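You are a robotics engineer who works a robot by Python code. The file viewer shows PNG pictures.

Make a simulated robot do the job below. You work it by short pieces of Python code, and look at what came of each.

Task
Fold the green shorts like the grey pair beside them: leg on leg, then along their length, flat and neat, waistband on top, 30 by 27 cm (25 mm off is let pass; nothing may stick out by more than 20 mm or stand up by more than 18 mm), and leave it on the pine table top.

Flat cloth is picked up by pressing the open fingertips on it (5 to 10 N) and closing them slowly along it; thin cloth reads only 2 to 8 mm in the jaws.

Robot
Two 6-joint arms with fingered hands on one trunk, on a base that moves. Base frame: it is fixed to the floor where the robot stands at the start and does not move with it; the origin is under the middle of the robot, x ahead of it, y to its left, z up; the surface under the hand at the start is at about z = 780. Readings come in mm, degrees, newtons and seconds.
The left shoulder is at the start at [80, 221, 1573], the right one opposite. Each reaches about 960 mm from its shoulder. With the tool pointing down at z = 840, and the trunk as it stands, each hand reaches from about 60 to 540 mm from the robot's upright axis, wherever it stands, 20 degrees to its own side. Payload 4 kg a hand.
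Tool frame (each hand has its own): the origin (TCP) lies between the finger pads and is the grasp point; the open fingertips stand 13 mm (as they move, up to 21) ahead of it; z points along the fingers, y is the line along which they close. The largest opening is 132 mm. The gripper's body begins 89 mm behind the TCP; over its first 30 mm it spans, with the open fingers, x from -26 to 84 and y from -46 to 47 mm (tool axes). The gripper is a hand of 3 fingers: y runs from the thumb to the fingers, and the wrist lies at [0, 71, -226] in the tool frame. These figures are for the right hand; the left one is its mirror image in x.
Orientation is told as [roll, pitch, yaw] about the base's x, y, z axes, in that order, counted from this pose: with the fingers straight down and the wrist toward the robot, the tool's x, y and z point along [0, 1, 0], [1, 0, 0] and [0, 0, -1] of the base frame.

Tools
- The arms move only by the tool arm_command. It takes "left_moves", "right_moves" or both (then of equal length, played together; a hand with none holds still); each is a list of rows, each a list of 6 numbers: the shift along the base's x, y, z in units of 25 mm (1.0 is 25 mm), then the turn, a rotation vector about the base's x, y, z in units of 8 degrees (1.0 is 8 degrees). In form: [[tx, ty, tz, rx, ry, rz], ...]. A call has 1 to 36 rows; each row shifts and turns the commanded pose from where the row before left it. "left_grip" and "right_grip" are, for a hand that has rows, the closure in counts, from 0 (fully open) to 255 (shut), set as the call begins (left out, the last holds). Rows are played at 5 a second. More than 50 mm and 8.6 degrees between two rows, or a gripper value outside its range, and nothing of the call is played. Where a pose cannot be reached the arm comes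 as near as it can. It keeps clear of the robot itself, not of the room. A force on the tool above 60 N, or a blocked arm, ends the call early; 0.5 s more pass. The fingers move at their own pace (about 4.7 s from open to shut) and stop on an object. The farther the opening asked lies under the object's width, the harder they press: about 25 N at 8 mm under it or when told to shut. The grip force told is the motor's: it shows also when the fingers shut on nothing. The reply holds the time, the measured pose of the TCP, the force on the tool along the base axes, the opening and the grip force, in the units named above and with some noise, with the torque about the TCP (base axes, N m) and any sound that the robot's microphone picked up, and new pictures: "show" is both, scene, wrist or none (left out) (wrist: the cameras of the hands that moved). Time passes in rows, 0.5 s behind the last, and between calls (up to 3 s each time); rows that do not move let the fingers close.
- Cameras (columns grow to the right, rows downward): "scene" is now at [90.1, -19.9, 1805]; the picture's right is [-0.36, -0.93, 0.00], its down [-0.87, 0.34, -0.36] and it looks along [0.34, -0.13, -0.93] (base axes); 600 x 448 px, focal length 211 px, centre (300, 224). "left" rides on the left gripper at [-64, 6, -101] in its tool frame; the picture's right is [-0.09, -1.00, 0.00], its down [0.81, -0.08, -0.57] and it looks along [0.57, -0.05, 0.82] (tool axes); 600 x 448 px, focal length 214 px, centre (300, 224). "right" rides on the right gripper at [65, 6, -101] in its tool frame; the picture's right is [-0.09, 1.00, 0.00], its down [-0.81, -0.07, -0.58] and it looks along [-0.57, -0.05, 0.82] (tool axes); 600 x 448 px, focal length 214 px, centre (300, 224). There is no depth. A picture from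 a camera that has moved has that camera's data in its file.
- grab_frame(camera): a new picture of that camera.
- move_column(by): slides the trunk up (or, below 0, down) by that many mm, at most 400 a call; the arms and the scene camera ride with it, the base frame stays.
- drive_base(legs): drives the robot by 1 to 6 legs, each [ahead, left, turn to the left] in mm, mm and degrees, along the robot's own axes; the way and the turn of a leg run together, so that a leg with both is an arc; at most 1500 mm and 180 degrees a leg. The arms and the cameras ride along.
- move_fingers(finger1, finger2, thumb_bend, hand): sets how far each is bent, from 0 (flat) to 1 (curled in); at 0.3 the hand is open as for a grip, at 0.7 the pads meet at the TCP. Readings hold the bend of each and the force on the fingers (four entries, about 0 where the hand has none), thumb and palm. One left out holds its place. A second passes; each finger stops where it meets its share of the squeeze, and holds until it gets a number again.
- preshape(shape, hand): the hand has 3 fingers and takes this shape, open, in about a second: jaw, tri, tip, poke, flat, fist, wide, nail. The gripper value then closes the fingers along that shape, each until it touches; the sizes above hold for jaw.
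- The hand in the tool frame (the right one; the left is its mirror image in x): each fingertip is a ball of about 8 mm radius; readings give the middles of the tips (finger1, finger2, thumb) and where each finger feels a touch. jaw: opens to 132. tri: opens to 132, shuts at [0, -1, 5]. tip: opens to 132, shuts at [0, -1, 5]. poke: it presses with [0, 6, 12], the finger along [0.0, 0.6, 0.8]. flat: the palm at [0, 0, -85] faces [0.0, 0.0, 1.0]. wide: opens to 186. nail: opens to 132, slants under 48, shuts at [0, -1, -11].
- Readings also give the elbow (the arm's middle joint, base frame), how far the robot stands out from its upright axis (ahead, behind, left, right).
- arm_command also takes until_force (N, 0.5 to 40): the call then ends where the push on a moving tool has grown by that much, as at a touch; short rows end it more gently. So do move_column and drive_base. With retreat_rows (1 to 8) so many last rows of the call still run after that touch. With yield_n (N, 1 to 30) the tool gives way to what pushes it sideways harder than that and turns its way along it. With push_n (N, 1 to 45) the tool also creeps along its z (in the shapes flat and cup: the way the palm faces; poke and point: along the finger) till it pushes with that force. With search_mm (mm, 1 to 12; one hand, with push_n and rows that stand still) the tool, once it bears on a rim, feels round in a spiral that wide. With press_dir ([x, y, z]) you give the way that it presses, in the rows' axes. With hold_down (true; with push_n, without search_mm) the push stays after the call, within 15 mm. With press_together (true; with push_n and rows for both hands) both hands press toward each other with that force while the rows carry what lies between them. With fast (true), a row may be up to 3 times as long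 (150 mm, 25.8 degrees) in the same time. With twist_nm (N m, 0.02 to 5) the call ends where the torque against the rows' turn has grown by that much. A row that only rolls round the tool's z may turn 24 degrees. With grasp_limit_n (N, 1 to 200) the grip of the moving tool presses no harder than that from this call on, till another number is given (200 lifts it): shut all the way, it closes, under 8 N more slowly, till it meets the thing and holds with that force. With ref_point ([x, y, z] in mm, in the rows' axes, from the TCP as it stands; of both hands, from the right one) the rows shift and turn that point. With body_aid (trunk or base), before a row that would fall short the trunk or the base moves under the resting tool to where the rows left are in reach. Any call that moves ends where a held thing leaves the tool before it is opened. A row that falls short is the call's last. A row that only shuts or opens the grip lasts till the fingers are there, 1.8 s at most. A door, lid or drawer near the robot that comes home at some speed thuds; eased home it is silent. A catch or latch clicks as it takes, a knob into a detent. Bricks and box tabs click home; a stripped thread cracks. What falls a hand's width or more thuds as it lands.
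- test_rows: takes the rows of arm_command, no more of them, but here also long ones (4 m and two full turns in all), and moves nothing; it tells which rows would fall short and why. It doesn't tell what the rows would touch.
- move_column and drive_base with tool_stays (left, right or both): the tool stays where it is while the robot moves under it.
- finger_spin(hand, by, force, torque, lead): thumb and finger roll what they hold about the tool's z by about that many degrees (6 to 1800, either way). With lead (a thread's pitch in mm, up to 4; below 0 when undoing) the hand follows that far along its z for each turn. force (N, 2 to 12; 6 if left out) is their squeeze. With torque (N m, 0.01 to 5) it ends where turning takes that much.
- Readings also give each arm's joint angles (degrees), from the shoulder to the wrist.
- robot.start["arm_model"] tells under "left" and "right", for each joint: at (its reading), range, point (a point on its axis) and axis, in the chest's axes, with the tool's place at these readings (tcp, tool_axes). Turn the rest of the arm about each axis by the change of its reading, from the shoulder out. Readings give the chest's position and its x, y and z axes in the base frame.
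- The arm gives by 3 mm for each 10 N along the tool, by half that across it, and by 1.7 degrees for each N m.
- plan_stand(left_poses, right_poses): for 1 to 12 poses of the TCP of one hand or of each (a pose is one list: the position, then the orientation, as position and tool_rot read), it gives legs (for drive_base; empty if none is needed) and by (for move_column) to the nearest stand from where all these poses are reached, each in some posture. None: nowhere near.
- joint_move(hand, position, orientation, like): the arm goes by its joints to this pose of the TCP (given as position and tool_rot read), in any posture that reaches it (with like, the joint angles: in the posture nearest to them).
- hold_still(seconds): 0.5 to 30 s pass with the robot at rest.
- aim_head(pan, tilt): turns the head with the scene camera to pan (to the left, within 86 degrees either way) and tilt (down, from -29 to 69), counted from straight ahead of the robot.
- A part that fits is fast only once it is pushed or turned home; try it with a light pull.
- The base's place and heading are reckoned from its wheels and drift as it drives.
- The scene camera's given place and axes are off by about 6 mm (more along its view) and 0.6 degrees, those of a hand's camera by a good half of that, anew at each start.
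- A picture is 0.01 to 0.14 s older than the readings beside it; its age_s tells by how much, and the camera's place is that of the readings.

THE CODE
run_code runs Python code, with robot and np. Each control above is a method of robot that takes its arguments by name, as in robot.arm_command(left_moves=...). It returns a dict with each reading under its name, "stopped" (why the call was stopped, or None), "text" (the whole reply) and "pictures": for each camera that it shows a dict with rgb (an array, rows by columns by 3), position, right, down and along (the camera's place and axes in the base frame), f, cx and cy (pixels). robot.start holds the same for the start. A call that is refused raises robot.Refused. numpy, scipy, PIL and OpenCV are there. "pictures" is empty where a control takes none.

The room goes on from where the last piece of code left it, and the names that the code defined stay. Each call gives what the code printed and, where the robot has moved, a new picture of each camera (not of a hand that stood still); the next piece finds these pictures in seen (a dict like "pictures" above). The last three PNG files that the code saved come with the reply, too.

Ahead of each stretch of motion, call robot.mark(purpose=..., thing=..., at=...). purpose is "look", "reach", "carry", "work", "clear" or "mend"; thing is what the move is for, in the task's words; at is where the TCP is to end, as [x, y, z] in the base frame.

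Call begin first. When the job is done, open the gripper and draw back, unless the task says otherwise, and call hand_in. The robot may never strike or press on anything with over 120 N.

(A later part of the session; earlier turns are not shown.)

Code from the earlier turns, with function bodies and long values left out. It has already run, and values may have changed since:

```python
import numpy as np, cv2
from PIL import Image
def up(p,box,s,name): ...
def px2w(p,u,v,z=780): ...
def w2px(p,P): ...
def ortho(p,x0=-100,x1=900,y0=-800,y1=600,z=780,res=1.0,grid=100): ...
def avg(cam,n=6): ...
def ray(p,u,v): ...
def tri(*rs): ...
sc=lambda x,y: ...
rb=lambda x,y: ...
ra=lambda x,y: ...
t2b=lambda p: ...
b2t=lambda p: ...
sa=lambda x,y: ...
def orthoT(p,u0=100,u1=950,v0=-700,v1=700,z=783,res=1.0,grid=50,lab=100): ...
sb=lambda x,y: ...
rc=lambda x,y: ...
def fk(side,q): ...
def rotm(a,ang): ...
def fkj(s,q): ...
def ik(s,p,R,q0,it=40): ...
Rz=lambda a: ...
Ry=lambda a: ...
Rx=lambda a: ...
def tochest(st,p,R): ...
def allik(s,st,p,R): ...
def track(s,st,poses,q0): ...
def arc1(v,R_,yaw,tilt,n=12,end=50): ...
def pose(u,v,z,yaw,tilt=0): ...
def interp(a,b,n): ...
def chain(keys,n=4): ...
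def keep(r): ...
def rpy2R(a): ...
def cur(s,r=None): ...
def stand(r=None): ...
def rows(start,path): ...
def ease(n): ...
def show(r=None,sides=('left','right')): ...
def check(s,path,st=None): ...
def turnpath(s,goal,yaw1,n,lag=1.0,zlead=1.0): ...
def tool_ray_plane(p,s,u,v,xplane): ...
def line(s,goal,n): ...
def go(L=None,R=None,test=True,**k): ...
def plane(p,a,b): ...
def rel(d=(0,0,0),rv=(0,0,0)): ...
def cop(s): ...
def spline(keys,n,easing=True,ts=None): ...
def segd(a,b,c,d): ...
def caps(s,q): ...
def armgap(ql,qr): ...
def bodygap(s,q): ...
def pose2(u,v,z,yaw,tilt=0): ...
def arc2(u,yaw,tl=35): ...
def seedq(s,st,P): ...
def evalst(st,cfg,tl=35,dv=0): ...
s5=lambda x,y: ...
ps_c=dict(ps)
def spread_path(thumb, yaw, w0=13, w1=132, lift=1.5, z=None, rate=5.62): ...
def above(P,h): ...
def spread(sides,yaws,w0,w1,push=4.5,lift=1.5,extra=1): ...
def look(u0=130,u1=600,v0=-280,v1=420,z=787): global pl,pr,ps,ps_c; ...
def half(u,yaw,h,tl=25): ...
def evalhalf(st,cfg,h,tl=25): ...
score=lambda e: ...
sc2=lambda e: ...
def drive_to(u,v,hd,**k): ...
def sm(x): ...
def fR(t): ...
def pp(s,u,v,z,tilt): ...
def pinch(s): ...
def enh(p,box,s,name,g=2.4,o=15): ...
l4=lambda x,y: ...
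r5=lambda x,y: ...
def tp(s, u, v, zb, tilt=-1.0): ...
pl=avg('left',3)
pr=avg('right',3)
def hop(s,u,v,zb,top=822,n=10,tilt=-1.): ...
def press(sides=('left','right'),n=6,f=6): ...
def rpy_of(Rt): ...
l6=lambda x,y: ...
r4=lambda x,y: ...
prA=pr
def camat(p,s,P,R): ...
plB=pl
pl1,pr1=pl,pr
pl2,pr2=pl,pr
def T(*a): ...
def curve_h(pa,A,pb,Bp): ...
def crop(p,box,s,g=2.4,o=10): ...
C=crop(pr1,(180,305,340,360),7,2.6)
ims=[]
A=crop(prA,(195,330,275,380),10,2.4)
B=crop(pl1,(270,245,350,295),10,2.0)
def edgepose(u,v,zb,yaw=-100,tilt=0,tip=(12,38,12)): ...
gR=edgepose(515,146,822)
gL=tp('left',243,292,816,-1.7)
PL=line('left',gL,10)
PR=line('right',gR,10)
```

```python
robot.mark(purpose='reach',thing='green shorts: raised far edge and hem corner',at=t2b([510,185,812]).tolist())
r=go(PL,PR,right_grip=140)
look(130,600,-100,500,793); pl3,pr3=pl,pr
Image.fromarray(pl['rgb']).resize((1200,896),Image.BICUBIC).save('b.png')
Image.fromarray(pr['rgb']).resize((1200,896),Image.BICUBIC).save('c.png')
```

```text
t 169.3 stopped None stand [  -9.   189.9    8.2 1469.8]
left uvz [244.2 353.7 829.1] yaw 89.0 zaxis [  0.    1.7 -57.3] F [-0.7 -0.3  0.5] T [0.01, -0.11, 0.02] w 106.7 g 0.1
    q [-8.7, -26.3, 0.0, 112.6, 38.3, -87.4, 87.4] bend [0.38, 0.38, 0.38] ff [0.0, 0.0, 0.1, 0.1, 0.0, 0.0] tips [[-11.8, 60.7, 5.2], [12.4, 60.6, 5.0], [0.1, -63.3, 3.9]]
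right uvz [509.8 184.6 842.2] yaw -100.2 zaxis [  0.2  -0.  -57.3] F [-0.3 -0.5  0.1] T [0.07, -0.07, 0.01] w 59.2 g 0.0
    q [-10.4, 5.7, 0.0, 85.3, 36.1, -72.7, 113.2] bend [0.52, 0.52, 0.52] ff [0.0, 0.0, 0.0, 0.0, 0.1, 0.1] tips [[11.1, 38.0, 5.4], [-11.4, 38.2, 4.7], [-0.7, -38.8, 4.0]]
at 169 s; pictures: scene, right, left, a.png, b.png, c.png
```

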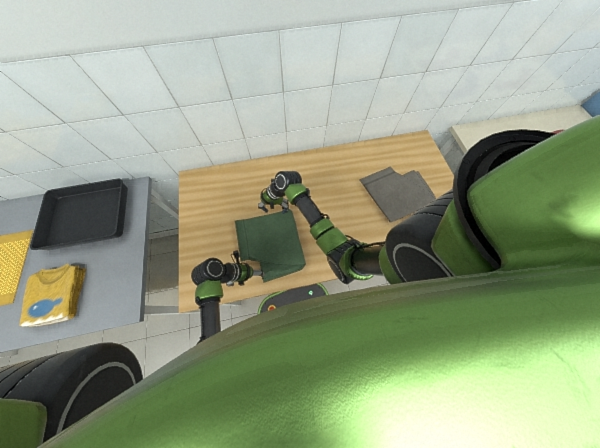

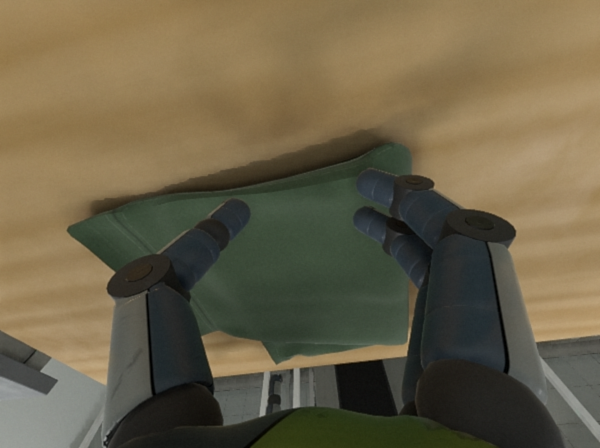

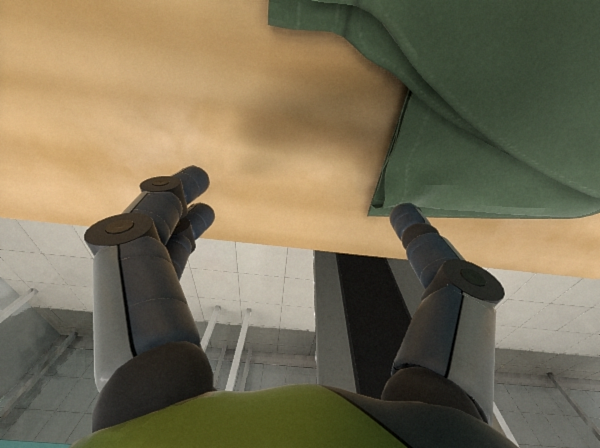

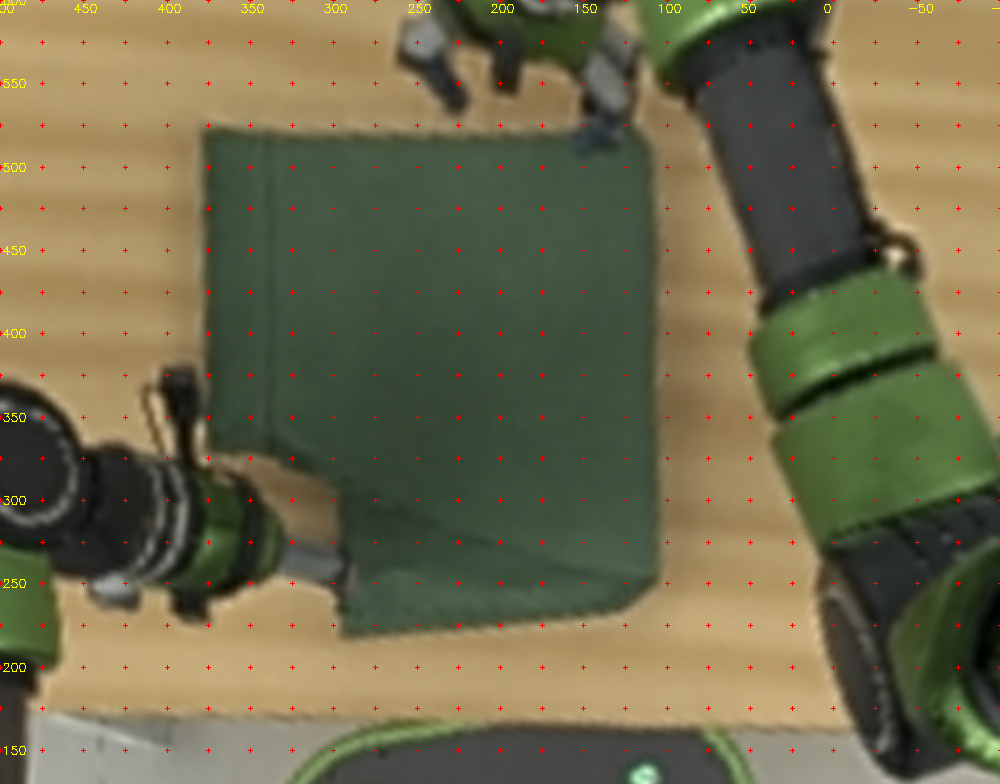

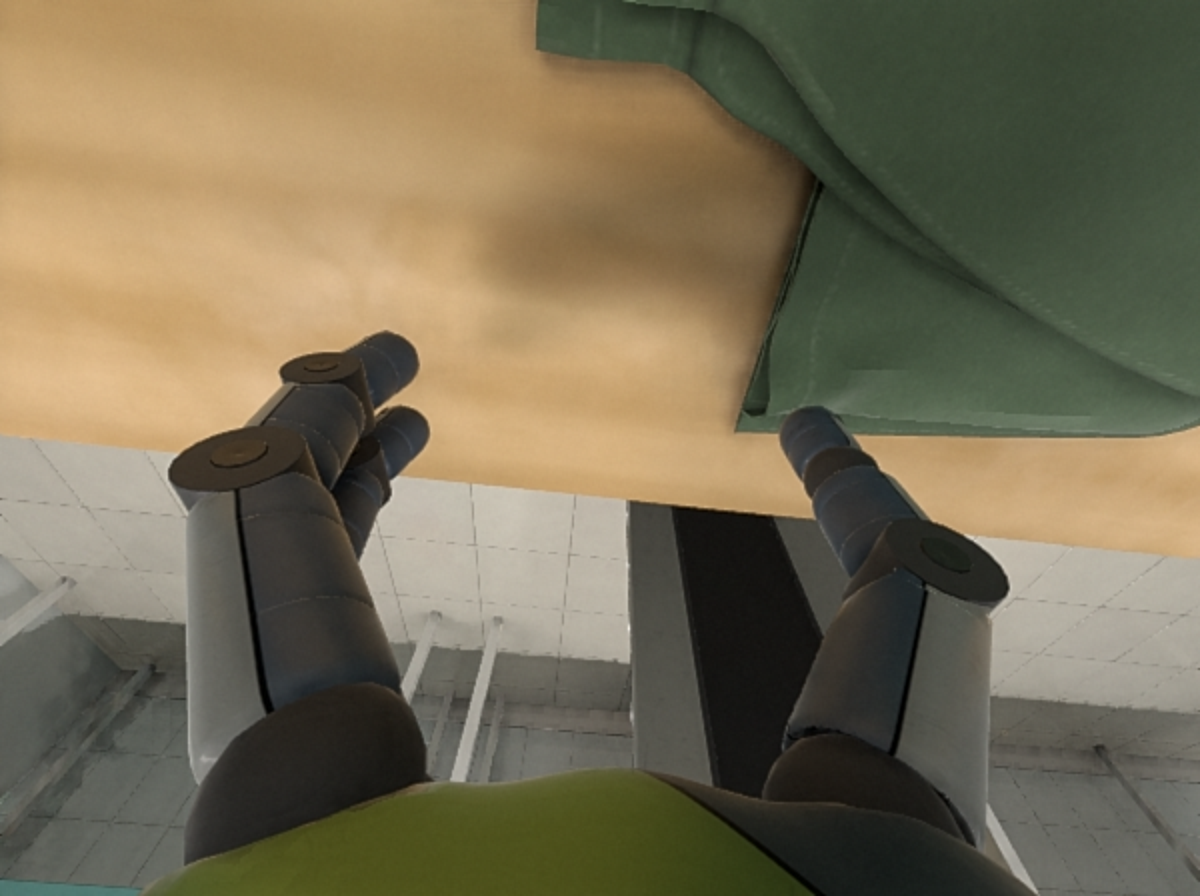

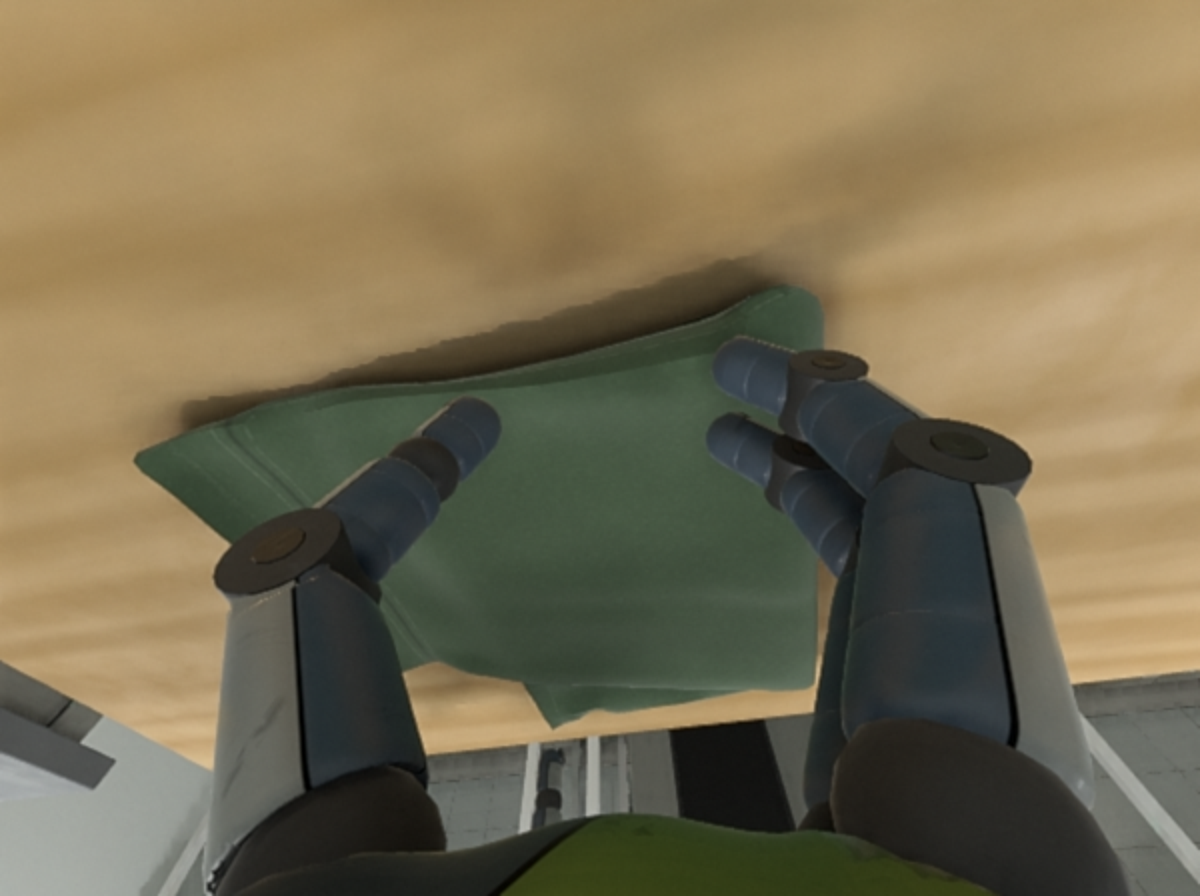

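```python
enh(pl3,(260,0,600,230),4,'b.png',g=2.0,o=10)
print('hem top corner',T((pl3,764,413),(pl1,597,558)),T((pl3,764,413),(pr3,554,728)))
print('hem bottom corner',b2t(px2w(pl3,736/2,431/2,783)).round(0), b2t(px2w(pl3,745/2,412/2,786)).round(0))
top1=[(520,391),(560,418),(600,446),(650,473),(700,495),(760,519),(820,540)]
for o in curve_h(pl3,[(725,15),(770,52),(805,102),(850,158),(920,228),(1000,290),(1090,345)],pl1,top1): print('flap edge',o)
print('waist far corner',b2t(px2w(pr3,135/2,461/2,790)).round(0),b2t(px2w(pr3,135/2,461/2,800)).round(0))
e1=[(0,310),(70,298),(140,296),(230,305),(330,303),(430,294),(510,284)]
for o in curve_h(pr3,[(270,405),(350,386),(430,380),(500,371),(560,358),(620,342),(680,326),(720,314)],pr1,e1): print('far edge',o)
print('notch',T((pr3,722,313),(pr1,512,283),(pr2,168,260)))
```

```text
hem top corner ([234.1, 294.7, 792.1], [0.3, 0.3]) ([236.9, 296.8, 798.8], [0.7, 0.7])
hem bottom corner [219. 299. 783.] [230. 299. 786.]
flap edge ([336.0, 334.0, 792.0], np.float64(0.1))
flap edge ([330.0, 322.0, 794.0], np.float64(0.1))
flap edge ([321.0, 311.0, 794.0], np.float64(0.1))
flap edge ([311.0, 295.0, 794.0], np.float64(0.1))
flap edge ([297.0, 269.0, 793.0], np.float64(0.1))
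flap edge ([282.0, 236.0, 791.0], np.float64(0.2))
flap edge ([268.0, 196.0, 791.0], np.float64(0.1))
waist far corner [517. 398. 790.] [521. 383. 800.]
far edge ([529.0, 307.0, 803.0], np.float64(0.1))
far edge ([525.0, 282.0, 792.0], np.float64(0.0))
far edge ([519.0, 251.0, 792.0], np.float64(0.1))
far edge ([521.0, 218.0, 806.0], np.float64(0.0))
far edge ([519.0, 197.0, 804.0], np.float64(0.1))
far edge ([518.0, 175.0, 802.0], np.float64(0.1))
far edge ([519.0, 155.0, 804.0], np.float64(0.1))
far edge ([519.0, 141.0, 802.0], np.float64(0.1))
notch ([519.3, 140.1, 802.8], [0.7, 1.0, 0.5])
at 169 s; pictures: b.png
```

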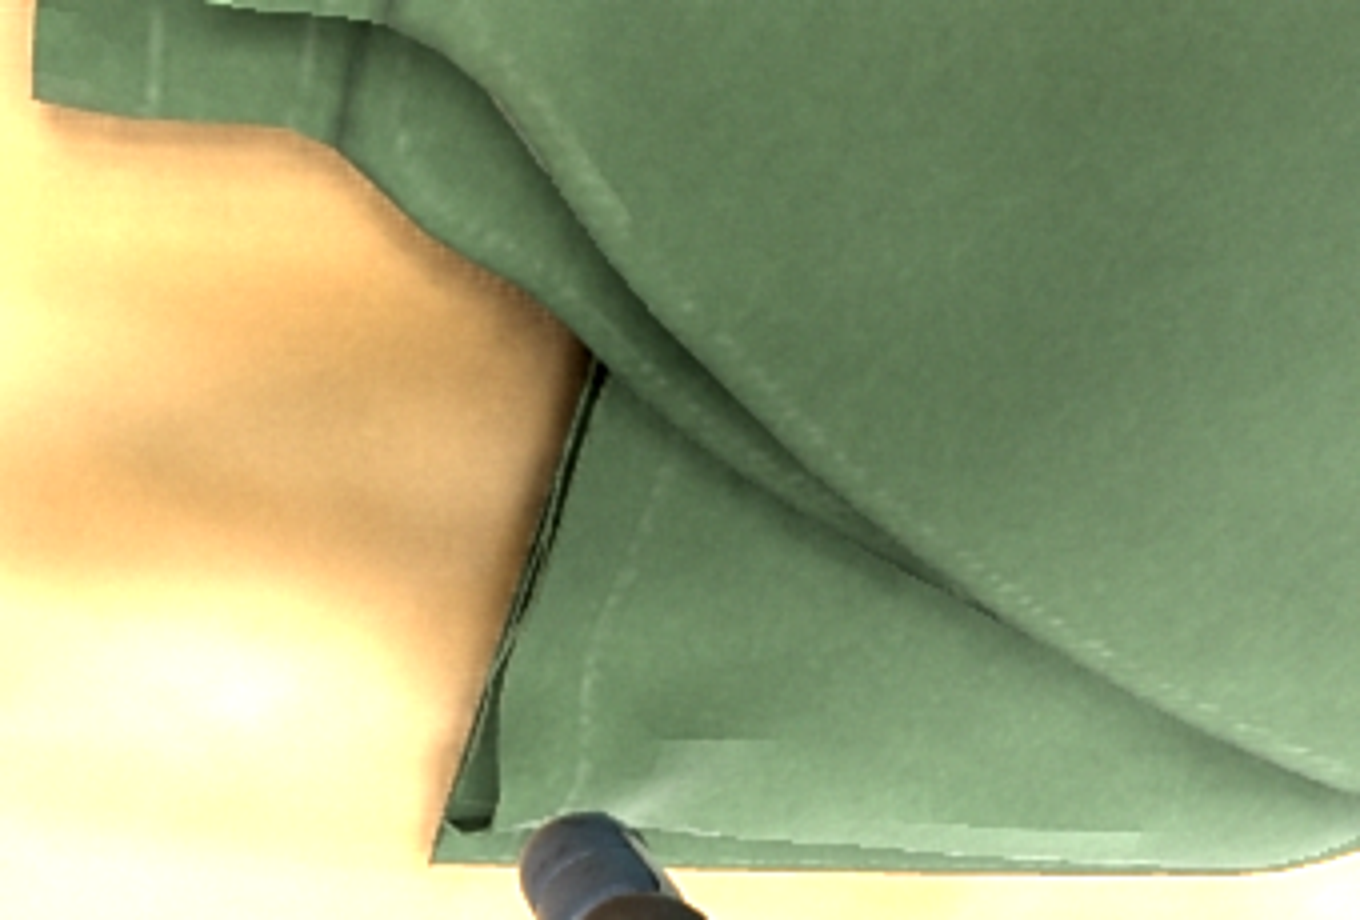

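```python
robot.mark(purpose='work',thing='green shorts: press the far edge and the hem corner flat',at=t2b([510,184,805]).tolist())
gR=edgepose(515,146,793,yaw=-99,tilt=0,tip=(11.1,38,5.4)); gL=tp('left',239,292,786.5,-1.7)
print(gR[0],gR[0]+gR[1]@[-.7,-38.8,4])
r=go(line('left',gL,6),line('right',gR,6))
r=press(n=7,f=7)
look(130,600,-100,500,793); pl4,pr4=pl,pr
Image.fromarray(pl['rgb']).resize((1200,896),Image.BICUBIC).save('b.png')
Image.fromarray(pr['rgb']).resize((1200,896),Image.BICUBIC).save('c.png')
```

```text
[510.  185.3 806.4] [515.4 223.7 802.4]
t 171.0 stopped None stand [  -9.1  189.9    8.1 1469.8]
left uvz [240.4 354.  800.5] yaw 89.0 zaxis [  0.    1.6 -57.3] F [ 0.5 -1.1  1.2] T [0.1, 0.0, 0.05] w 106.3 g 0.1
    q [-8.6, -25.9, 0.0, 107.5, 38.6, -83.7, 84.3] bend [0.38, 0.38, 0.38] ff [0.0, 0.1, 0.0, 0.0, 0.1, 0.0] tips [[-11.8, 60.7, 5.2], [12.4, 60.6, 5.0], [0.1, -61.3, 3.9]]
right uvz [510.1 185.2 807. ] yaw -99.3 zaxis [ -0.   -0.1 -57.3] F [-0.4 -0.   0.9] T [-0.04, -0.06, -0.01] w 59.0 g 0.1
    q [-10.4, 6.9, 0.0, 77.9, 37.6, -68.4, 108.6] bend [0.52, 0.52, 0.52] ff [0.1, 0.0, 0.1, 0.0, 0.0, 0.0] tips [[11.1, 38.0, 5.4], [-11.4, 38.2, 4.7], [-0.7, -38.8, 4.0]]
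t 173.3 stopped None stand [  -9.8  189.8    8.1 1469.9]
left uvz [240.2 353.7 797.5] yaw 89.1 zaxis [  0.    1.1 -57.3] F [ 0.3 -0.1  5.8] T [-0.23, -0.01, 0.08] w 105.6 g 0.1
    q [-8.1, -25.7, 0.0, 106.8, 39.1, -83.6, 83.6] bend [0.38, 0.38, 0.38] ff [0.2, 0.0, 0.0, 0.0, 0.1, 0.0] tips [[-11.8, 60.7, 5.2], [12.4, 60.6, 5.0], [0.1, -61.3, 3.9]]
right uvz [510.5 185.6 802.7] yaw -99.3 zaxis [  0.    0.  -57.3] F [-0.9  0.1  5.6] T [-0.13, 0.02, -0.05] w 59.4 g 0.0
    q [-10.4, 7.1, 0.0, 76.8, 37.9, -67.7, 108.0] bend [0.52, 0.52, 0.52] ff [0.0, 0.1, 0.0, 0.0, 0.0, 0.0] tips [[11.1, 38.0, 5.4], [-11.7, 37.9, 6.1], [-0.7, -38.8, 4.0]]
at 173 s; pictures: scene, right, left, a.png, b.png, c.png
```

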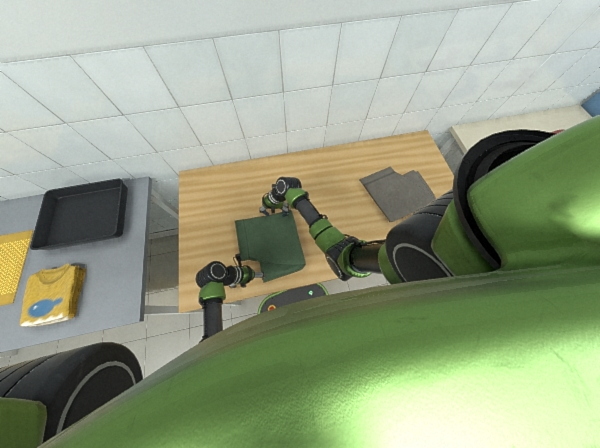

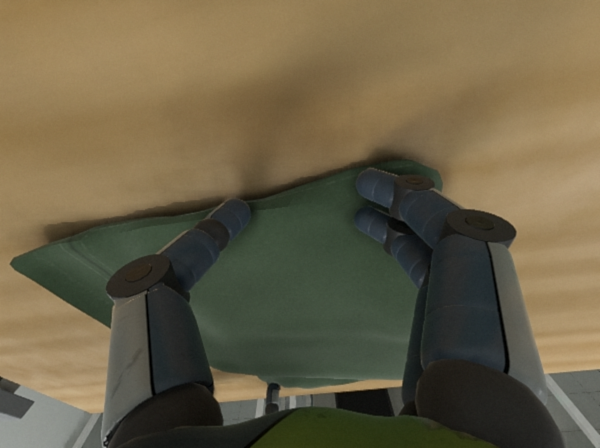

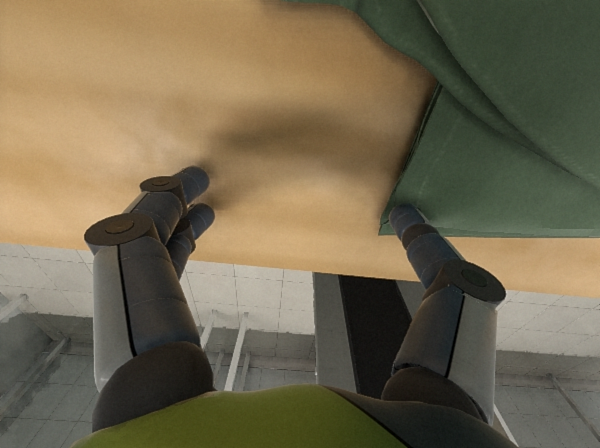

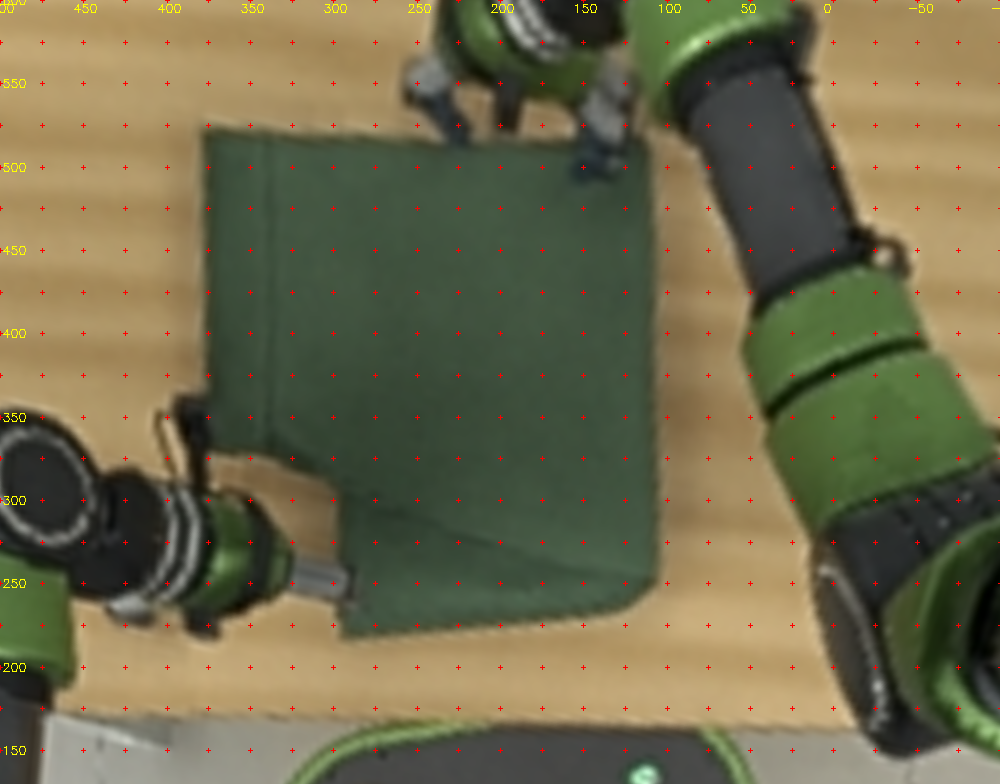

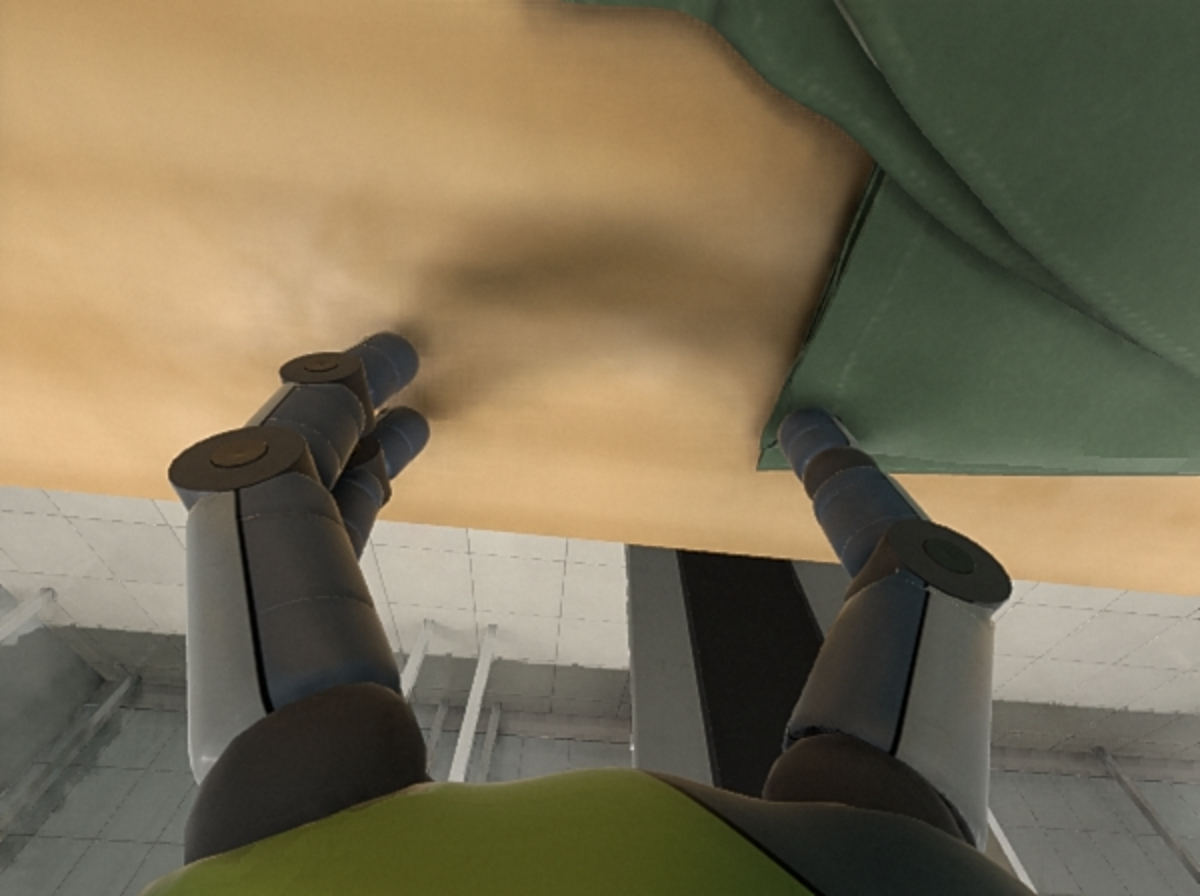

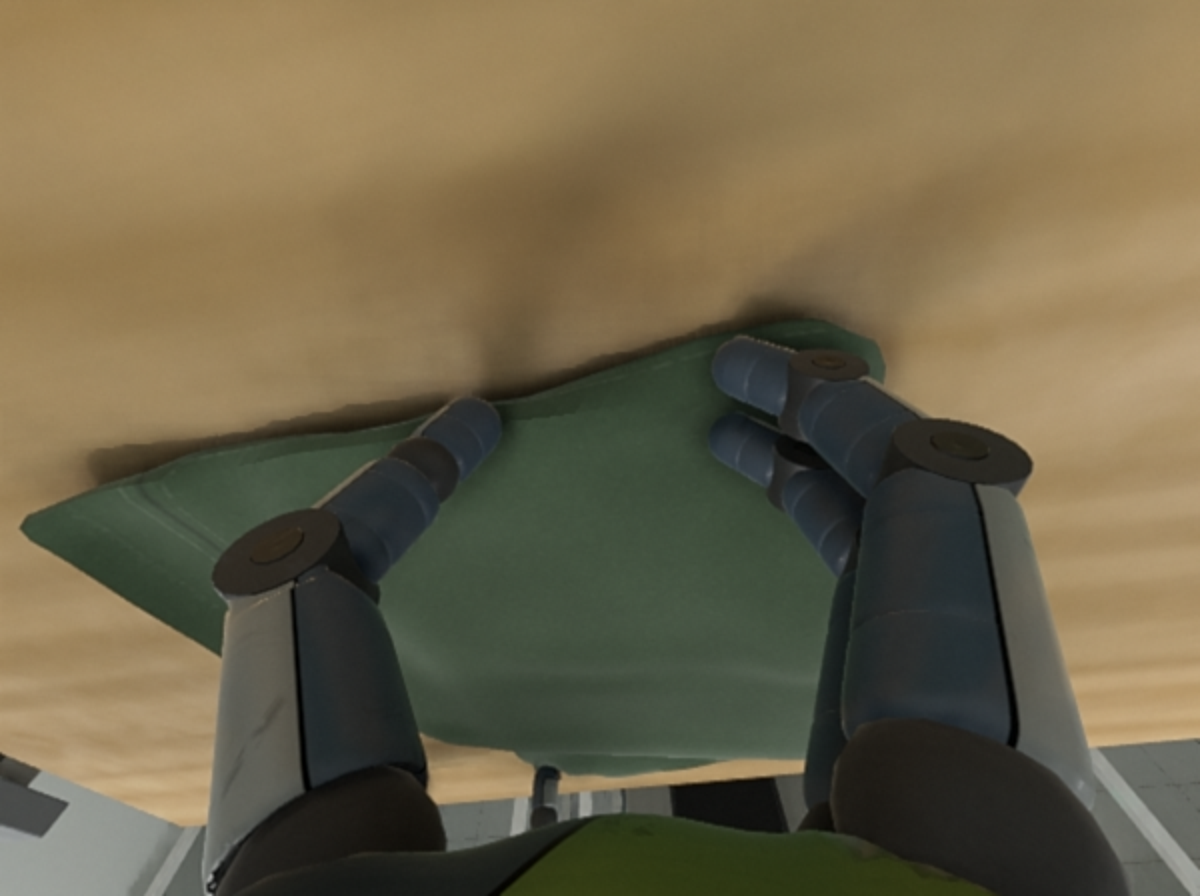

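```python
robot.mark(purpose='clear',thing='green shorts',at=t2b([510,185,842]).tolist())
r=go(line('left',tp('left',243,292,816,-1.7),5),line('right',edgepose(515,146,822),5))
look(130,600,-100,500,793); pl5,pr5=pl,pr
Image.fromarray(np.vstack([np.array(crop(p,(50,110,450,270),3,2.0)) for p in (pr3,pr5)])).save('b.png')
Image.fromarray(np.vstack([np.array(crop(p,(340,130,600,230),4,2.0)) for p in (pl3,pl5)])).save('c.png')
```

```text
t 174.8 stopped None stand [  -9.1  189.9    8.1 1469.8]
left uvz [244.1 354.  827.6] yaw 88.6 zaxis [  0.2   2.4 -57.2] F [-0.  -0.5 -0.2] T [0.07, -0.02, 0.0] w 105.6 g 0.1
    q [-9.4, -26.3, 0.0, 112.5, 37.7, -86.9, 87.5] bend [0.38, 0.38, 0.38] ff [0.0, 0.1, 0.0, 0.0, 0.1, 0.0] tips [[-11.8, 60.7, 5.2], [12.4, 60.6, 5.0], [0.1, -61.3, 3.9]]
right uvz [509.3 184.4 839.9] yaw -99.8 zaxis [ -0.   -0.1 -57.3] F [-0.2 -0.2 -0.3] T [0.02, -0.05, -0.01] w 59.4 g 0.1
    q [-10.3, 5.8, 0.0, 84.8, 36.3, -72.7, 112.7] bend [0.52, 0.52, 0.52] ff [0.1, 0.0, 0.1, 0.0, 0.1, 0.0] tips [[11.1, 38.0, 5.4], [-11.4, 38.2, 5.7], [-0.7, -38.8, 4.0]]
at 175 s; pictures: scene, right, left, a.png, b.png, c.png
```

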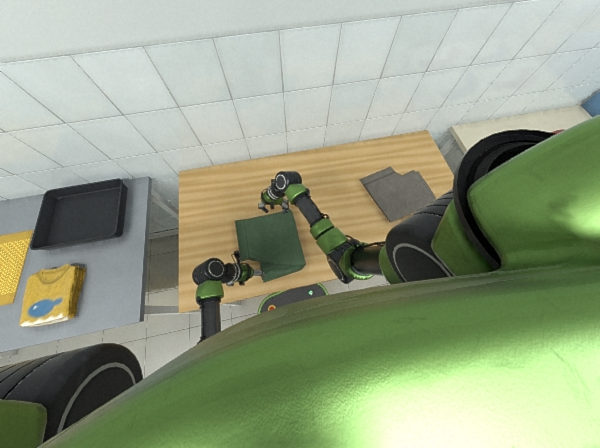

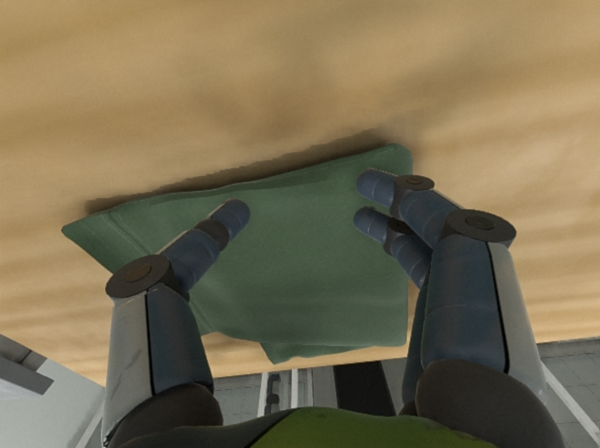

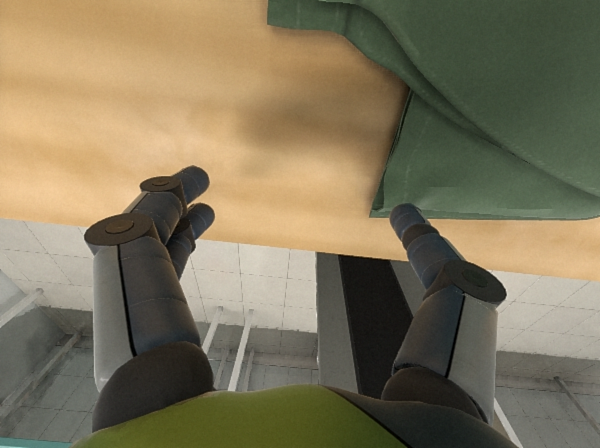

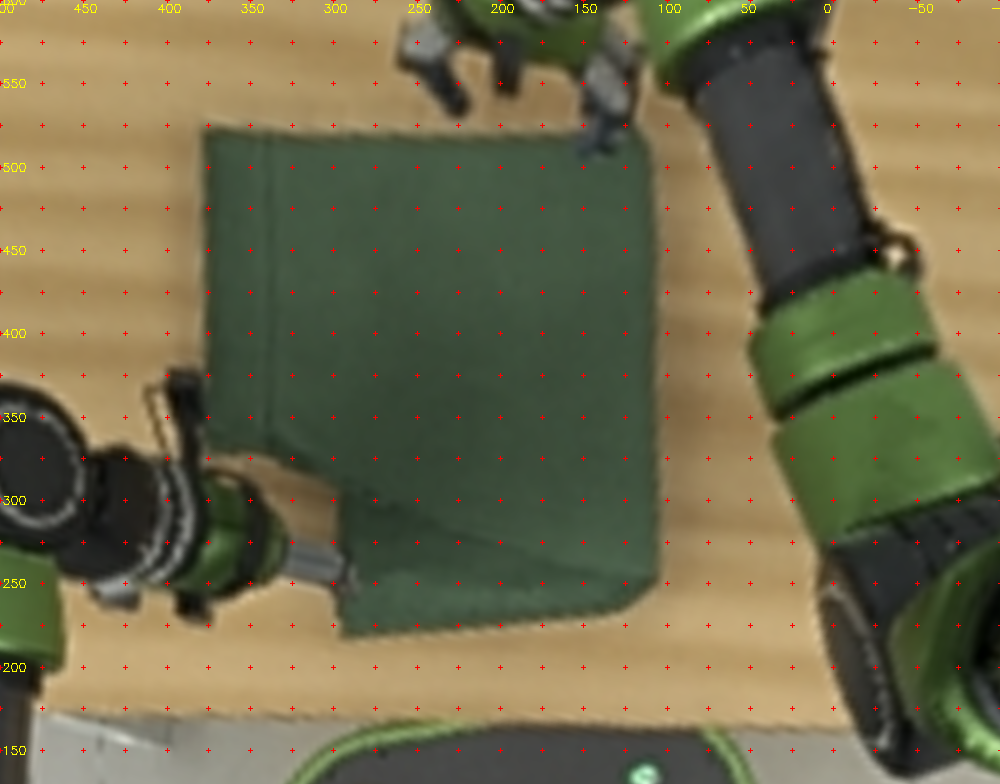

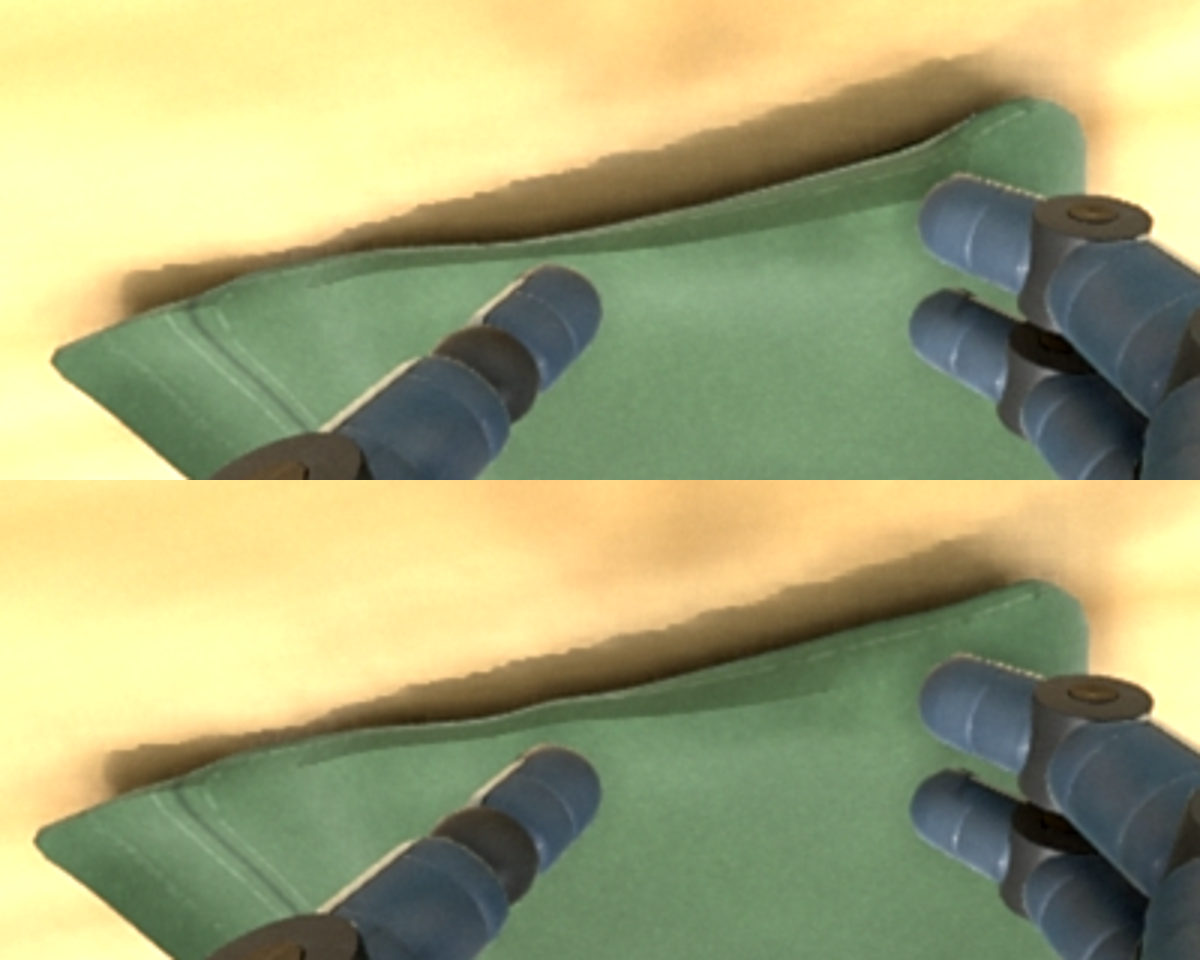

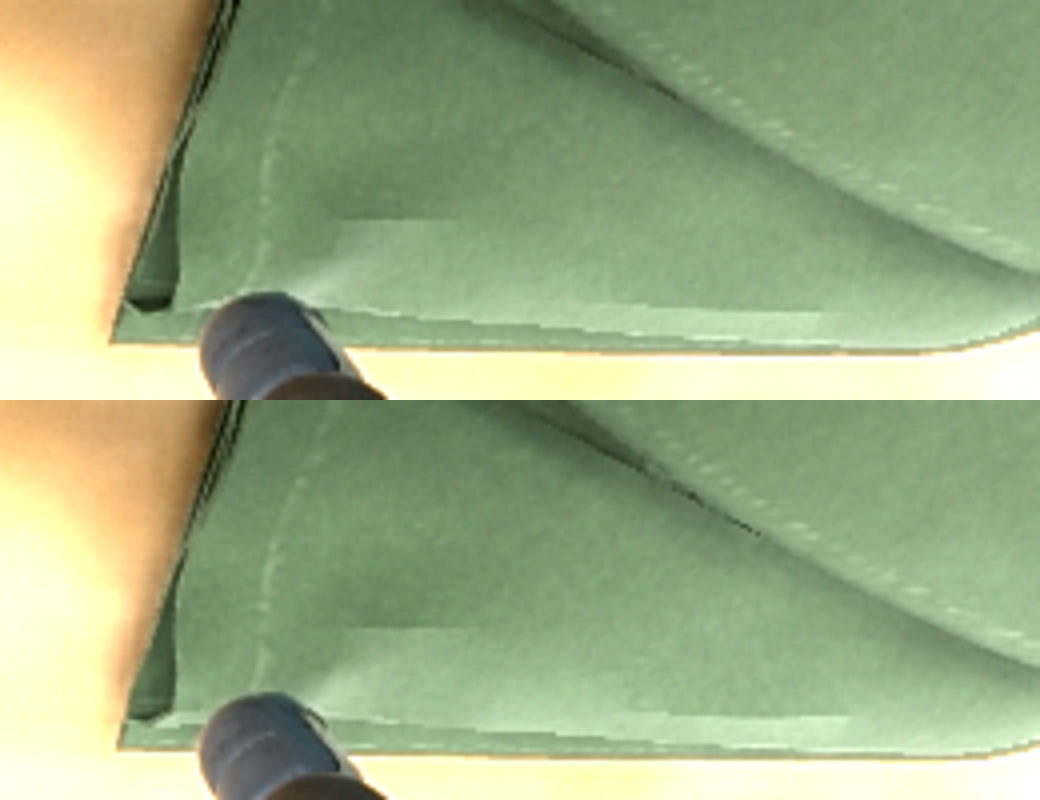

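```python
def prof(p,v,z,u0=495,u1=550):
    us=np.arange(u0,u1,.25); P=np.array([[t2b([u,vv,z]) for u in us] for vv in (v-2,v-1,v,v+1,v+2)])
    q=w2px(p,P).astype(np.float32); c=cv2.remap(p['rgb'].astype(np.float32),q[...,0],q[...,1],cv2.INTER_LINEAR).mean(0)
    return us,c
def edge_shadow(p,v):
    us,c=prof(p,v,781.5,490,550); g=c[:,0]-c[:,1]; i=np.argmax(g>0)
    L=c.sum(1); d=np.gradient(cv2.GaussianBlur(L[:,None],(1,0),0,sigmaY=3).ravel()) if False else np.gradient(np.convolve(L,np.ones(7)/7,'same'))
    d[:i+14]=0; d[-8:]=0; j=d.argmax(); return us[i],us[j]
for p,n in ((pr3,'before'),(pr5,'after')):
    c=b2t(p['position']); print(n,c.round(0))
    for v in (135,150,170,190,210,230,250,270):
        ue,us_=edge_shadow(p,v)
        # edge on the ray: u(h)=ue+(c0-ue)*h/(cz-781.5)
        s=(c[0]-ue)/(c[2]-781.5)
        print('  v',v,'edge',ue,'shadow',us_,[round((us_-ue)/(s+k),1) for k in (0.4,0.45,0.5)])
enh(pr5,(50,180,170,290),8,'b.png',g=2.4,o=10)
```

```text
before [572. 167. 943.]
  v 135 edge 512.5 shadow 530.25 [np.float64(23.1), np.float64(21.7), np.float64(20.5)]
  v 150 edge 511.25 shadow 529.25 [np.float64(23.2), np.float64(21.8), np.float64(20.6)]
  v 170 edge 510.5 shadow 529.25 [np.float64(24.0), np.float64(22.6), np.float64(21.3)]
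  v 190 edge 510.25 shadow 528.5 [np.float64(23.4), np.float64(21.9), np.float64(20.7)]
  v 210 edge 510.75 shadow 528.25 [np.float64(22.5), np.float64(21.1), np.float64(19.9)]
  v 230 edge 511.5 shadow 528.25 [np.float64(21.6), np.float64(20.3), np.float64(19.2)]
  v 250 edge 502.0 shadow 528.5 [np.float64(31.8), np.float64(30.0), np.float64(28.4)]
  v 270 edge 494.25 shadow 530.0 [np.float64(40.6), np.float64(38.4), np.float64(36.5)]
after [572. 168. 941.]
  v 135 edge 514.5 shadow 529.25 [np.float64(19.4), np.float64(18.2), np.float64(17.2)]
  v 150 edge 515.0 shadow 528.5 [np.float64(17.8), np.float64(16.7), np.float64(15.8)]
  v 170 edge 514.75 shadow 528.5 [np.float64(18.1), np.float64(17.0), np.float64(16.0)]
  v 190 edge 514.5 shadow 528.25 [np.float64(18.1), np.float64(17.0), np.float64(16.0)]
  v 210 edge 514.25 shadow 527.75 [np.float64(17.7), np.float64(16.6), np.float64(15.7)]
  v 230 edge 515.75 shadow 527.5 [np.float64(15.6), np.float64(14.7), np.float64(13.8)]
  v 250 edge 501.0 shadow 528.25 [np.float64(32.3), np.float64(30.5), np.float64(28.9)]
  v 270 edge 493.25 shadow 529.75 [np.float64(40.9), np.float64(38.7), np.float64(36.8)]
at 175 s; pictures: b.png
```

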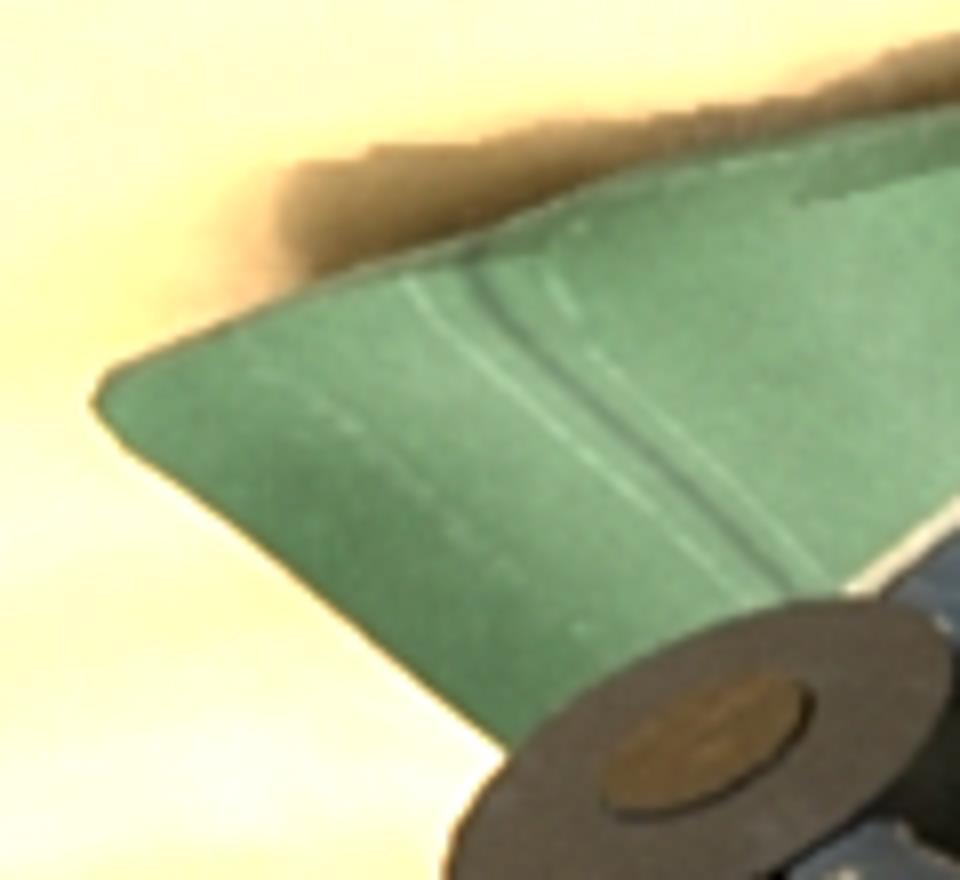

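```python
S=b2t(px2w(pr5,50+285/8,180+165/8,781.5)); print('shadow corner',S.round(1))
for z in (790,795,800,805,810):
    C=b2t(px2w(pr5,50+98/8,180+385/8,z)); print(z,C.round(0),'k',((S-C)[:2]/(z-781.5)).round(2))
print('shadow far corner',b2t(px2w(pr5,50+985/3,110+(535-480)/3,781.5)).round(0))
for (x,y),(a,b) in (((480,245),(480,128)),((640,170),(640,115))):
    for z in (790,795,800):
        C=b2t(px2w(pr5,50+x/8,180+y/8,z)); print(z,C.round(0),end=' ')
    print('shadow',b2t(px2w(pr5,50+a/8,180+b/8,781.5)).round(0))
Image.fromarray(np.vstack([np.clip((orthoT(p,470,560,240,420,z=z,res=0.25,grid=10,lab=20).astype(float)-10)*1.8,0,255).astype(np.uint8) for p,z in ((pr5,781.5),(pr5,800),(ps_c,800))])).save('a.png')
```

```text
shadow corner [534.  364.9 781.5]
790 [519. 396. 790.] k [ 1.8 -3.7]
795 [521. 389. 795.] k [ 1.  -1.8]
800 [523. 381. 800.] k [ 0.6 -0.9]
805 [524. 373. 805.] k [ 0.4 -0.4]
810 [526. 366. 810.] k [ 0.3 -0. ]
shadow far corner [528. 123. 782.]
790 [523. 343. 790.] 795 [525. 337. 795.] 800 [526. 331. 800.] shadow [532. 342. 782.]
790 [526. 321. 790.] 795 [528. 316. 795.] 800 [529. 310. 800.] shadow [529. 325. 782.]
at 175 s; pictures: a.png
```

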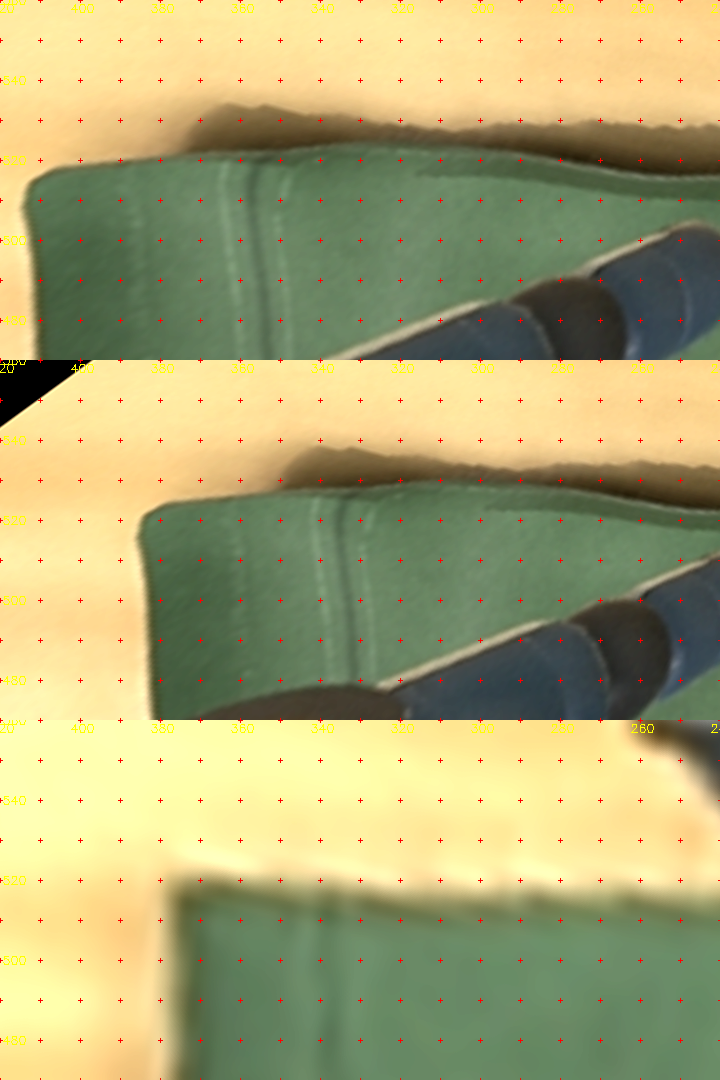

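```python
def fpose(u,v,zb,tilt=2.2):
    R=pose2(0,0,0,89,tilt)[1]; return (np.array([u,v,zb+8.])-R@np.array([-11.8,60.7,5.2]),R)
g=fpose(516,369,788.5); print(g[0],g[0]+g[1]@[12.4,60.6,5],g[0]+g[1]@[0,-61.5,3.9])
a=cur('left'); b=cur('right')
PL=spline([a,(np.array([375,332,846.]),fpose(0,0,0,0)[1]),(g[0]+[-4,1,34],g[1]),g],16,ts=[0,.36,.72,1])
gR=pose2(440,-20,880,-85,0)
PR=line('right',gR,16)
for p,q in zip(PL,PR): print(p[0].round(0),q[0].round(0))
check('left',PL); check('right',PR)
print(robot.test_rows(left_moves=rows(a,PL),right_moves=rows(b,PR))['text'])
```

```text
[503.1 308.8 804. ] [491.8 369.3 796.7] [502.1 247.2 802.5]
[258. 352. 831.] [507. 177. 841.]
[275. 349. 834.] [503. 167. 843.]
[296. 345. 838.] [500. 156. 846.]
[319. 342. 842.] [495. 143. 848.]
[344. 337. 845.] [490. 129. 851.]
[370. 333. 846.] [485. 114. 854.]
[400. 328. 846.] [480.  98. 857.]
[434. 322. 845.] [475.  82. 860.]
[467. 316. 843.] [469.  66. 863.]
[491. 311. 840.] [464.  51. 866.]
[499. 310. 838.] [459.  36. 869.]
[501. 309. 833.] [454.  22. 872.]
[502. 309. 825.] [450.   9. 874.]
[503. 309. 817.] [446.  -3. 877.]
[503. 309. 810.] [443. -12. 879.]
[503. 309. 804.] [440. -20. 880.]
left err 0.0 at [] min [-11.9 -23.8  64.5  37.9 -91.1  85.6] max [ -9.3  15.9 111.1  42.8 -81.2  93. ] step 6.8
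right err 0.0 at [] min [  -9.5   -4.    84.9   36.6 -107.1   82.6] max [ 19.8   5.7 102.2  40.3 -73.7 111.6] step 2.7
every row is in reach
left fingertips at the last pose, as now bent (base frame): [[603.0, 199.0, 797.0], [580.0, 206.0, 797.0], [553.0, 86.0, 803.0]]
right fingertips at the last pose, as now bent (base frame): [[418.0, -189.0, 875.0], [394.0, -184.0, 875.0], [423.0, -111.0, 876.0]]
at 175 s; pictures: scene
```

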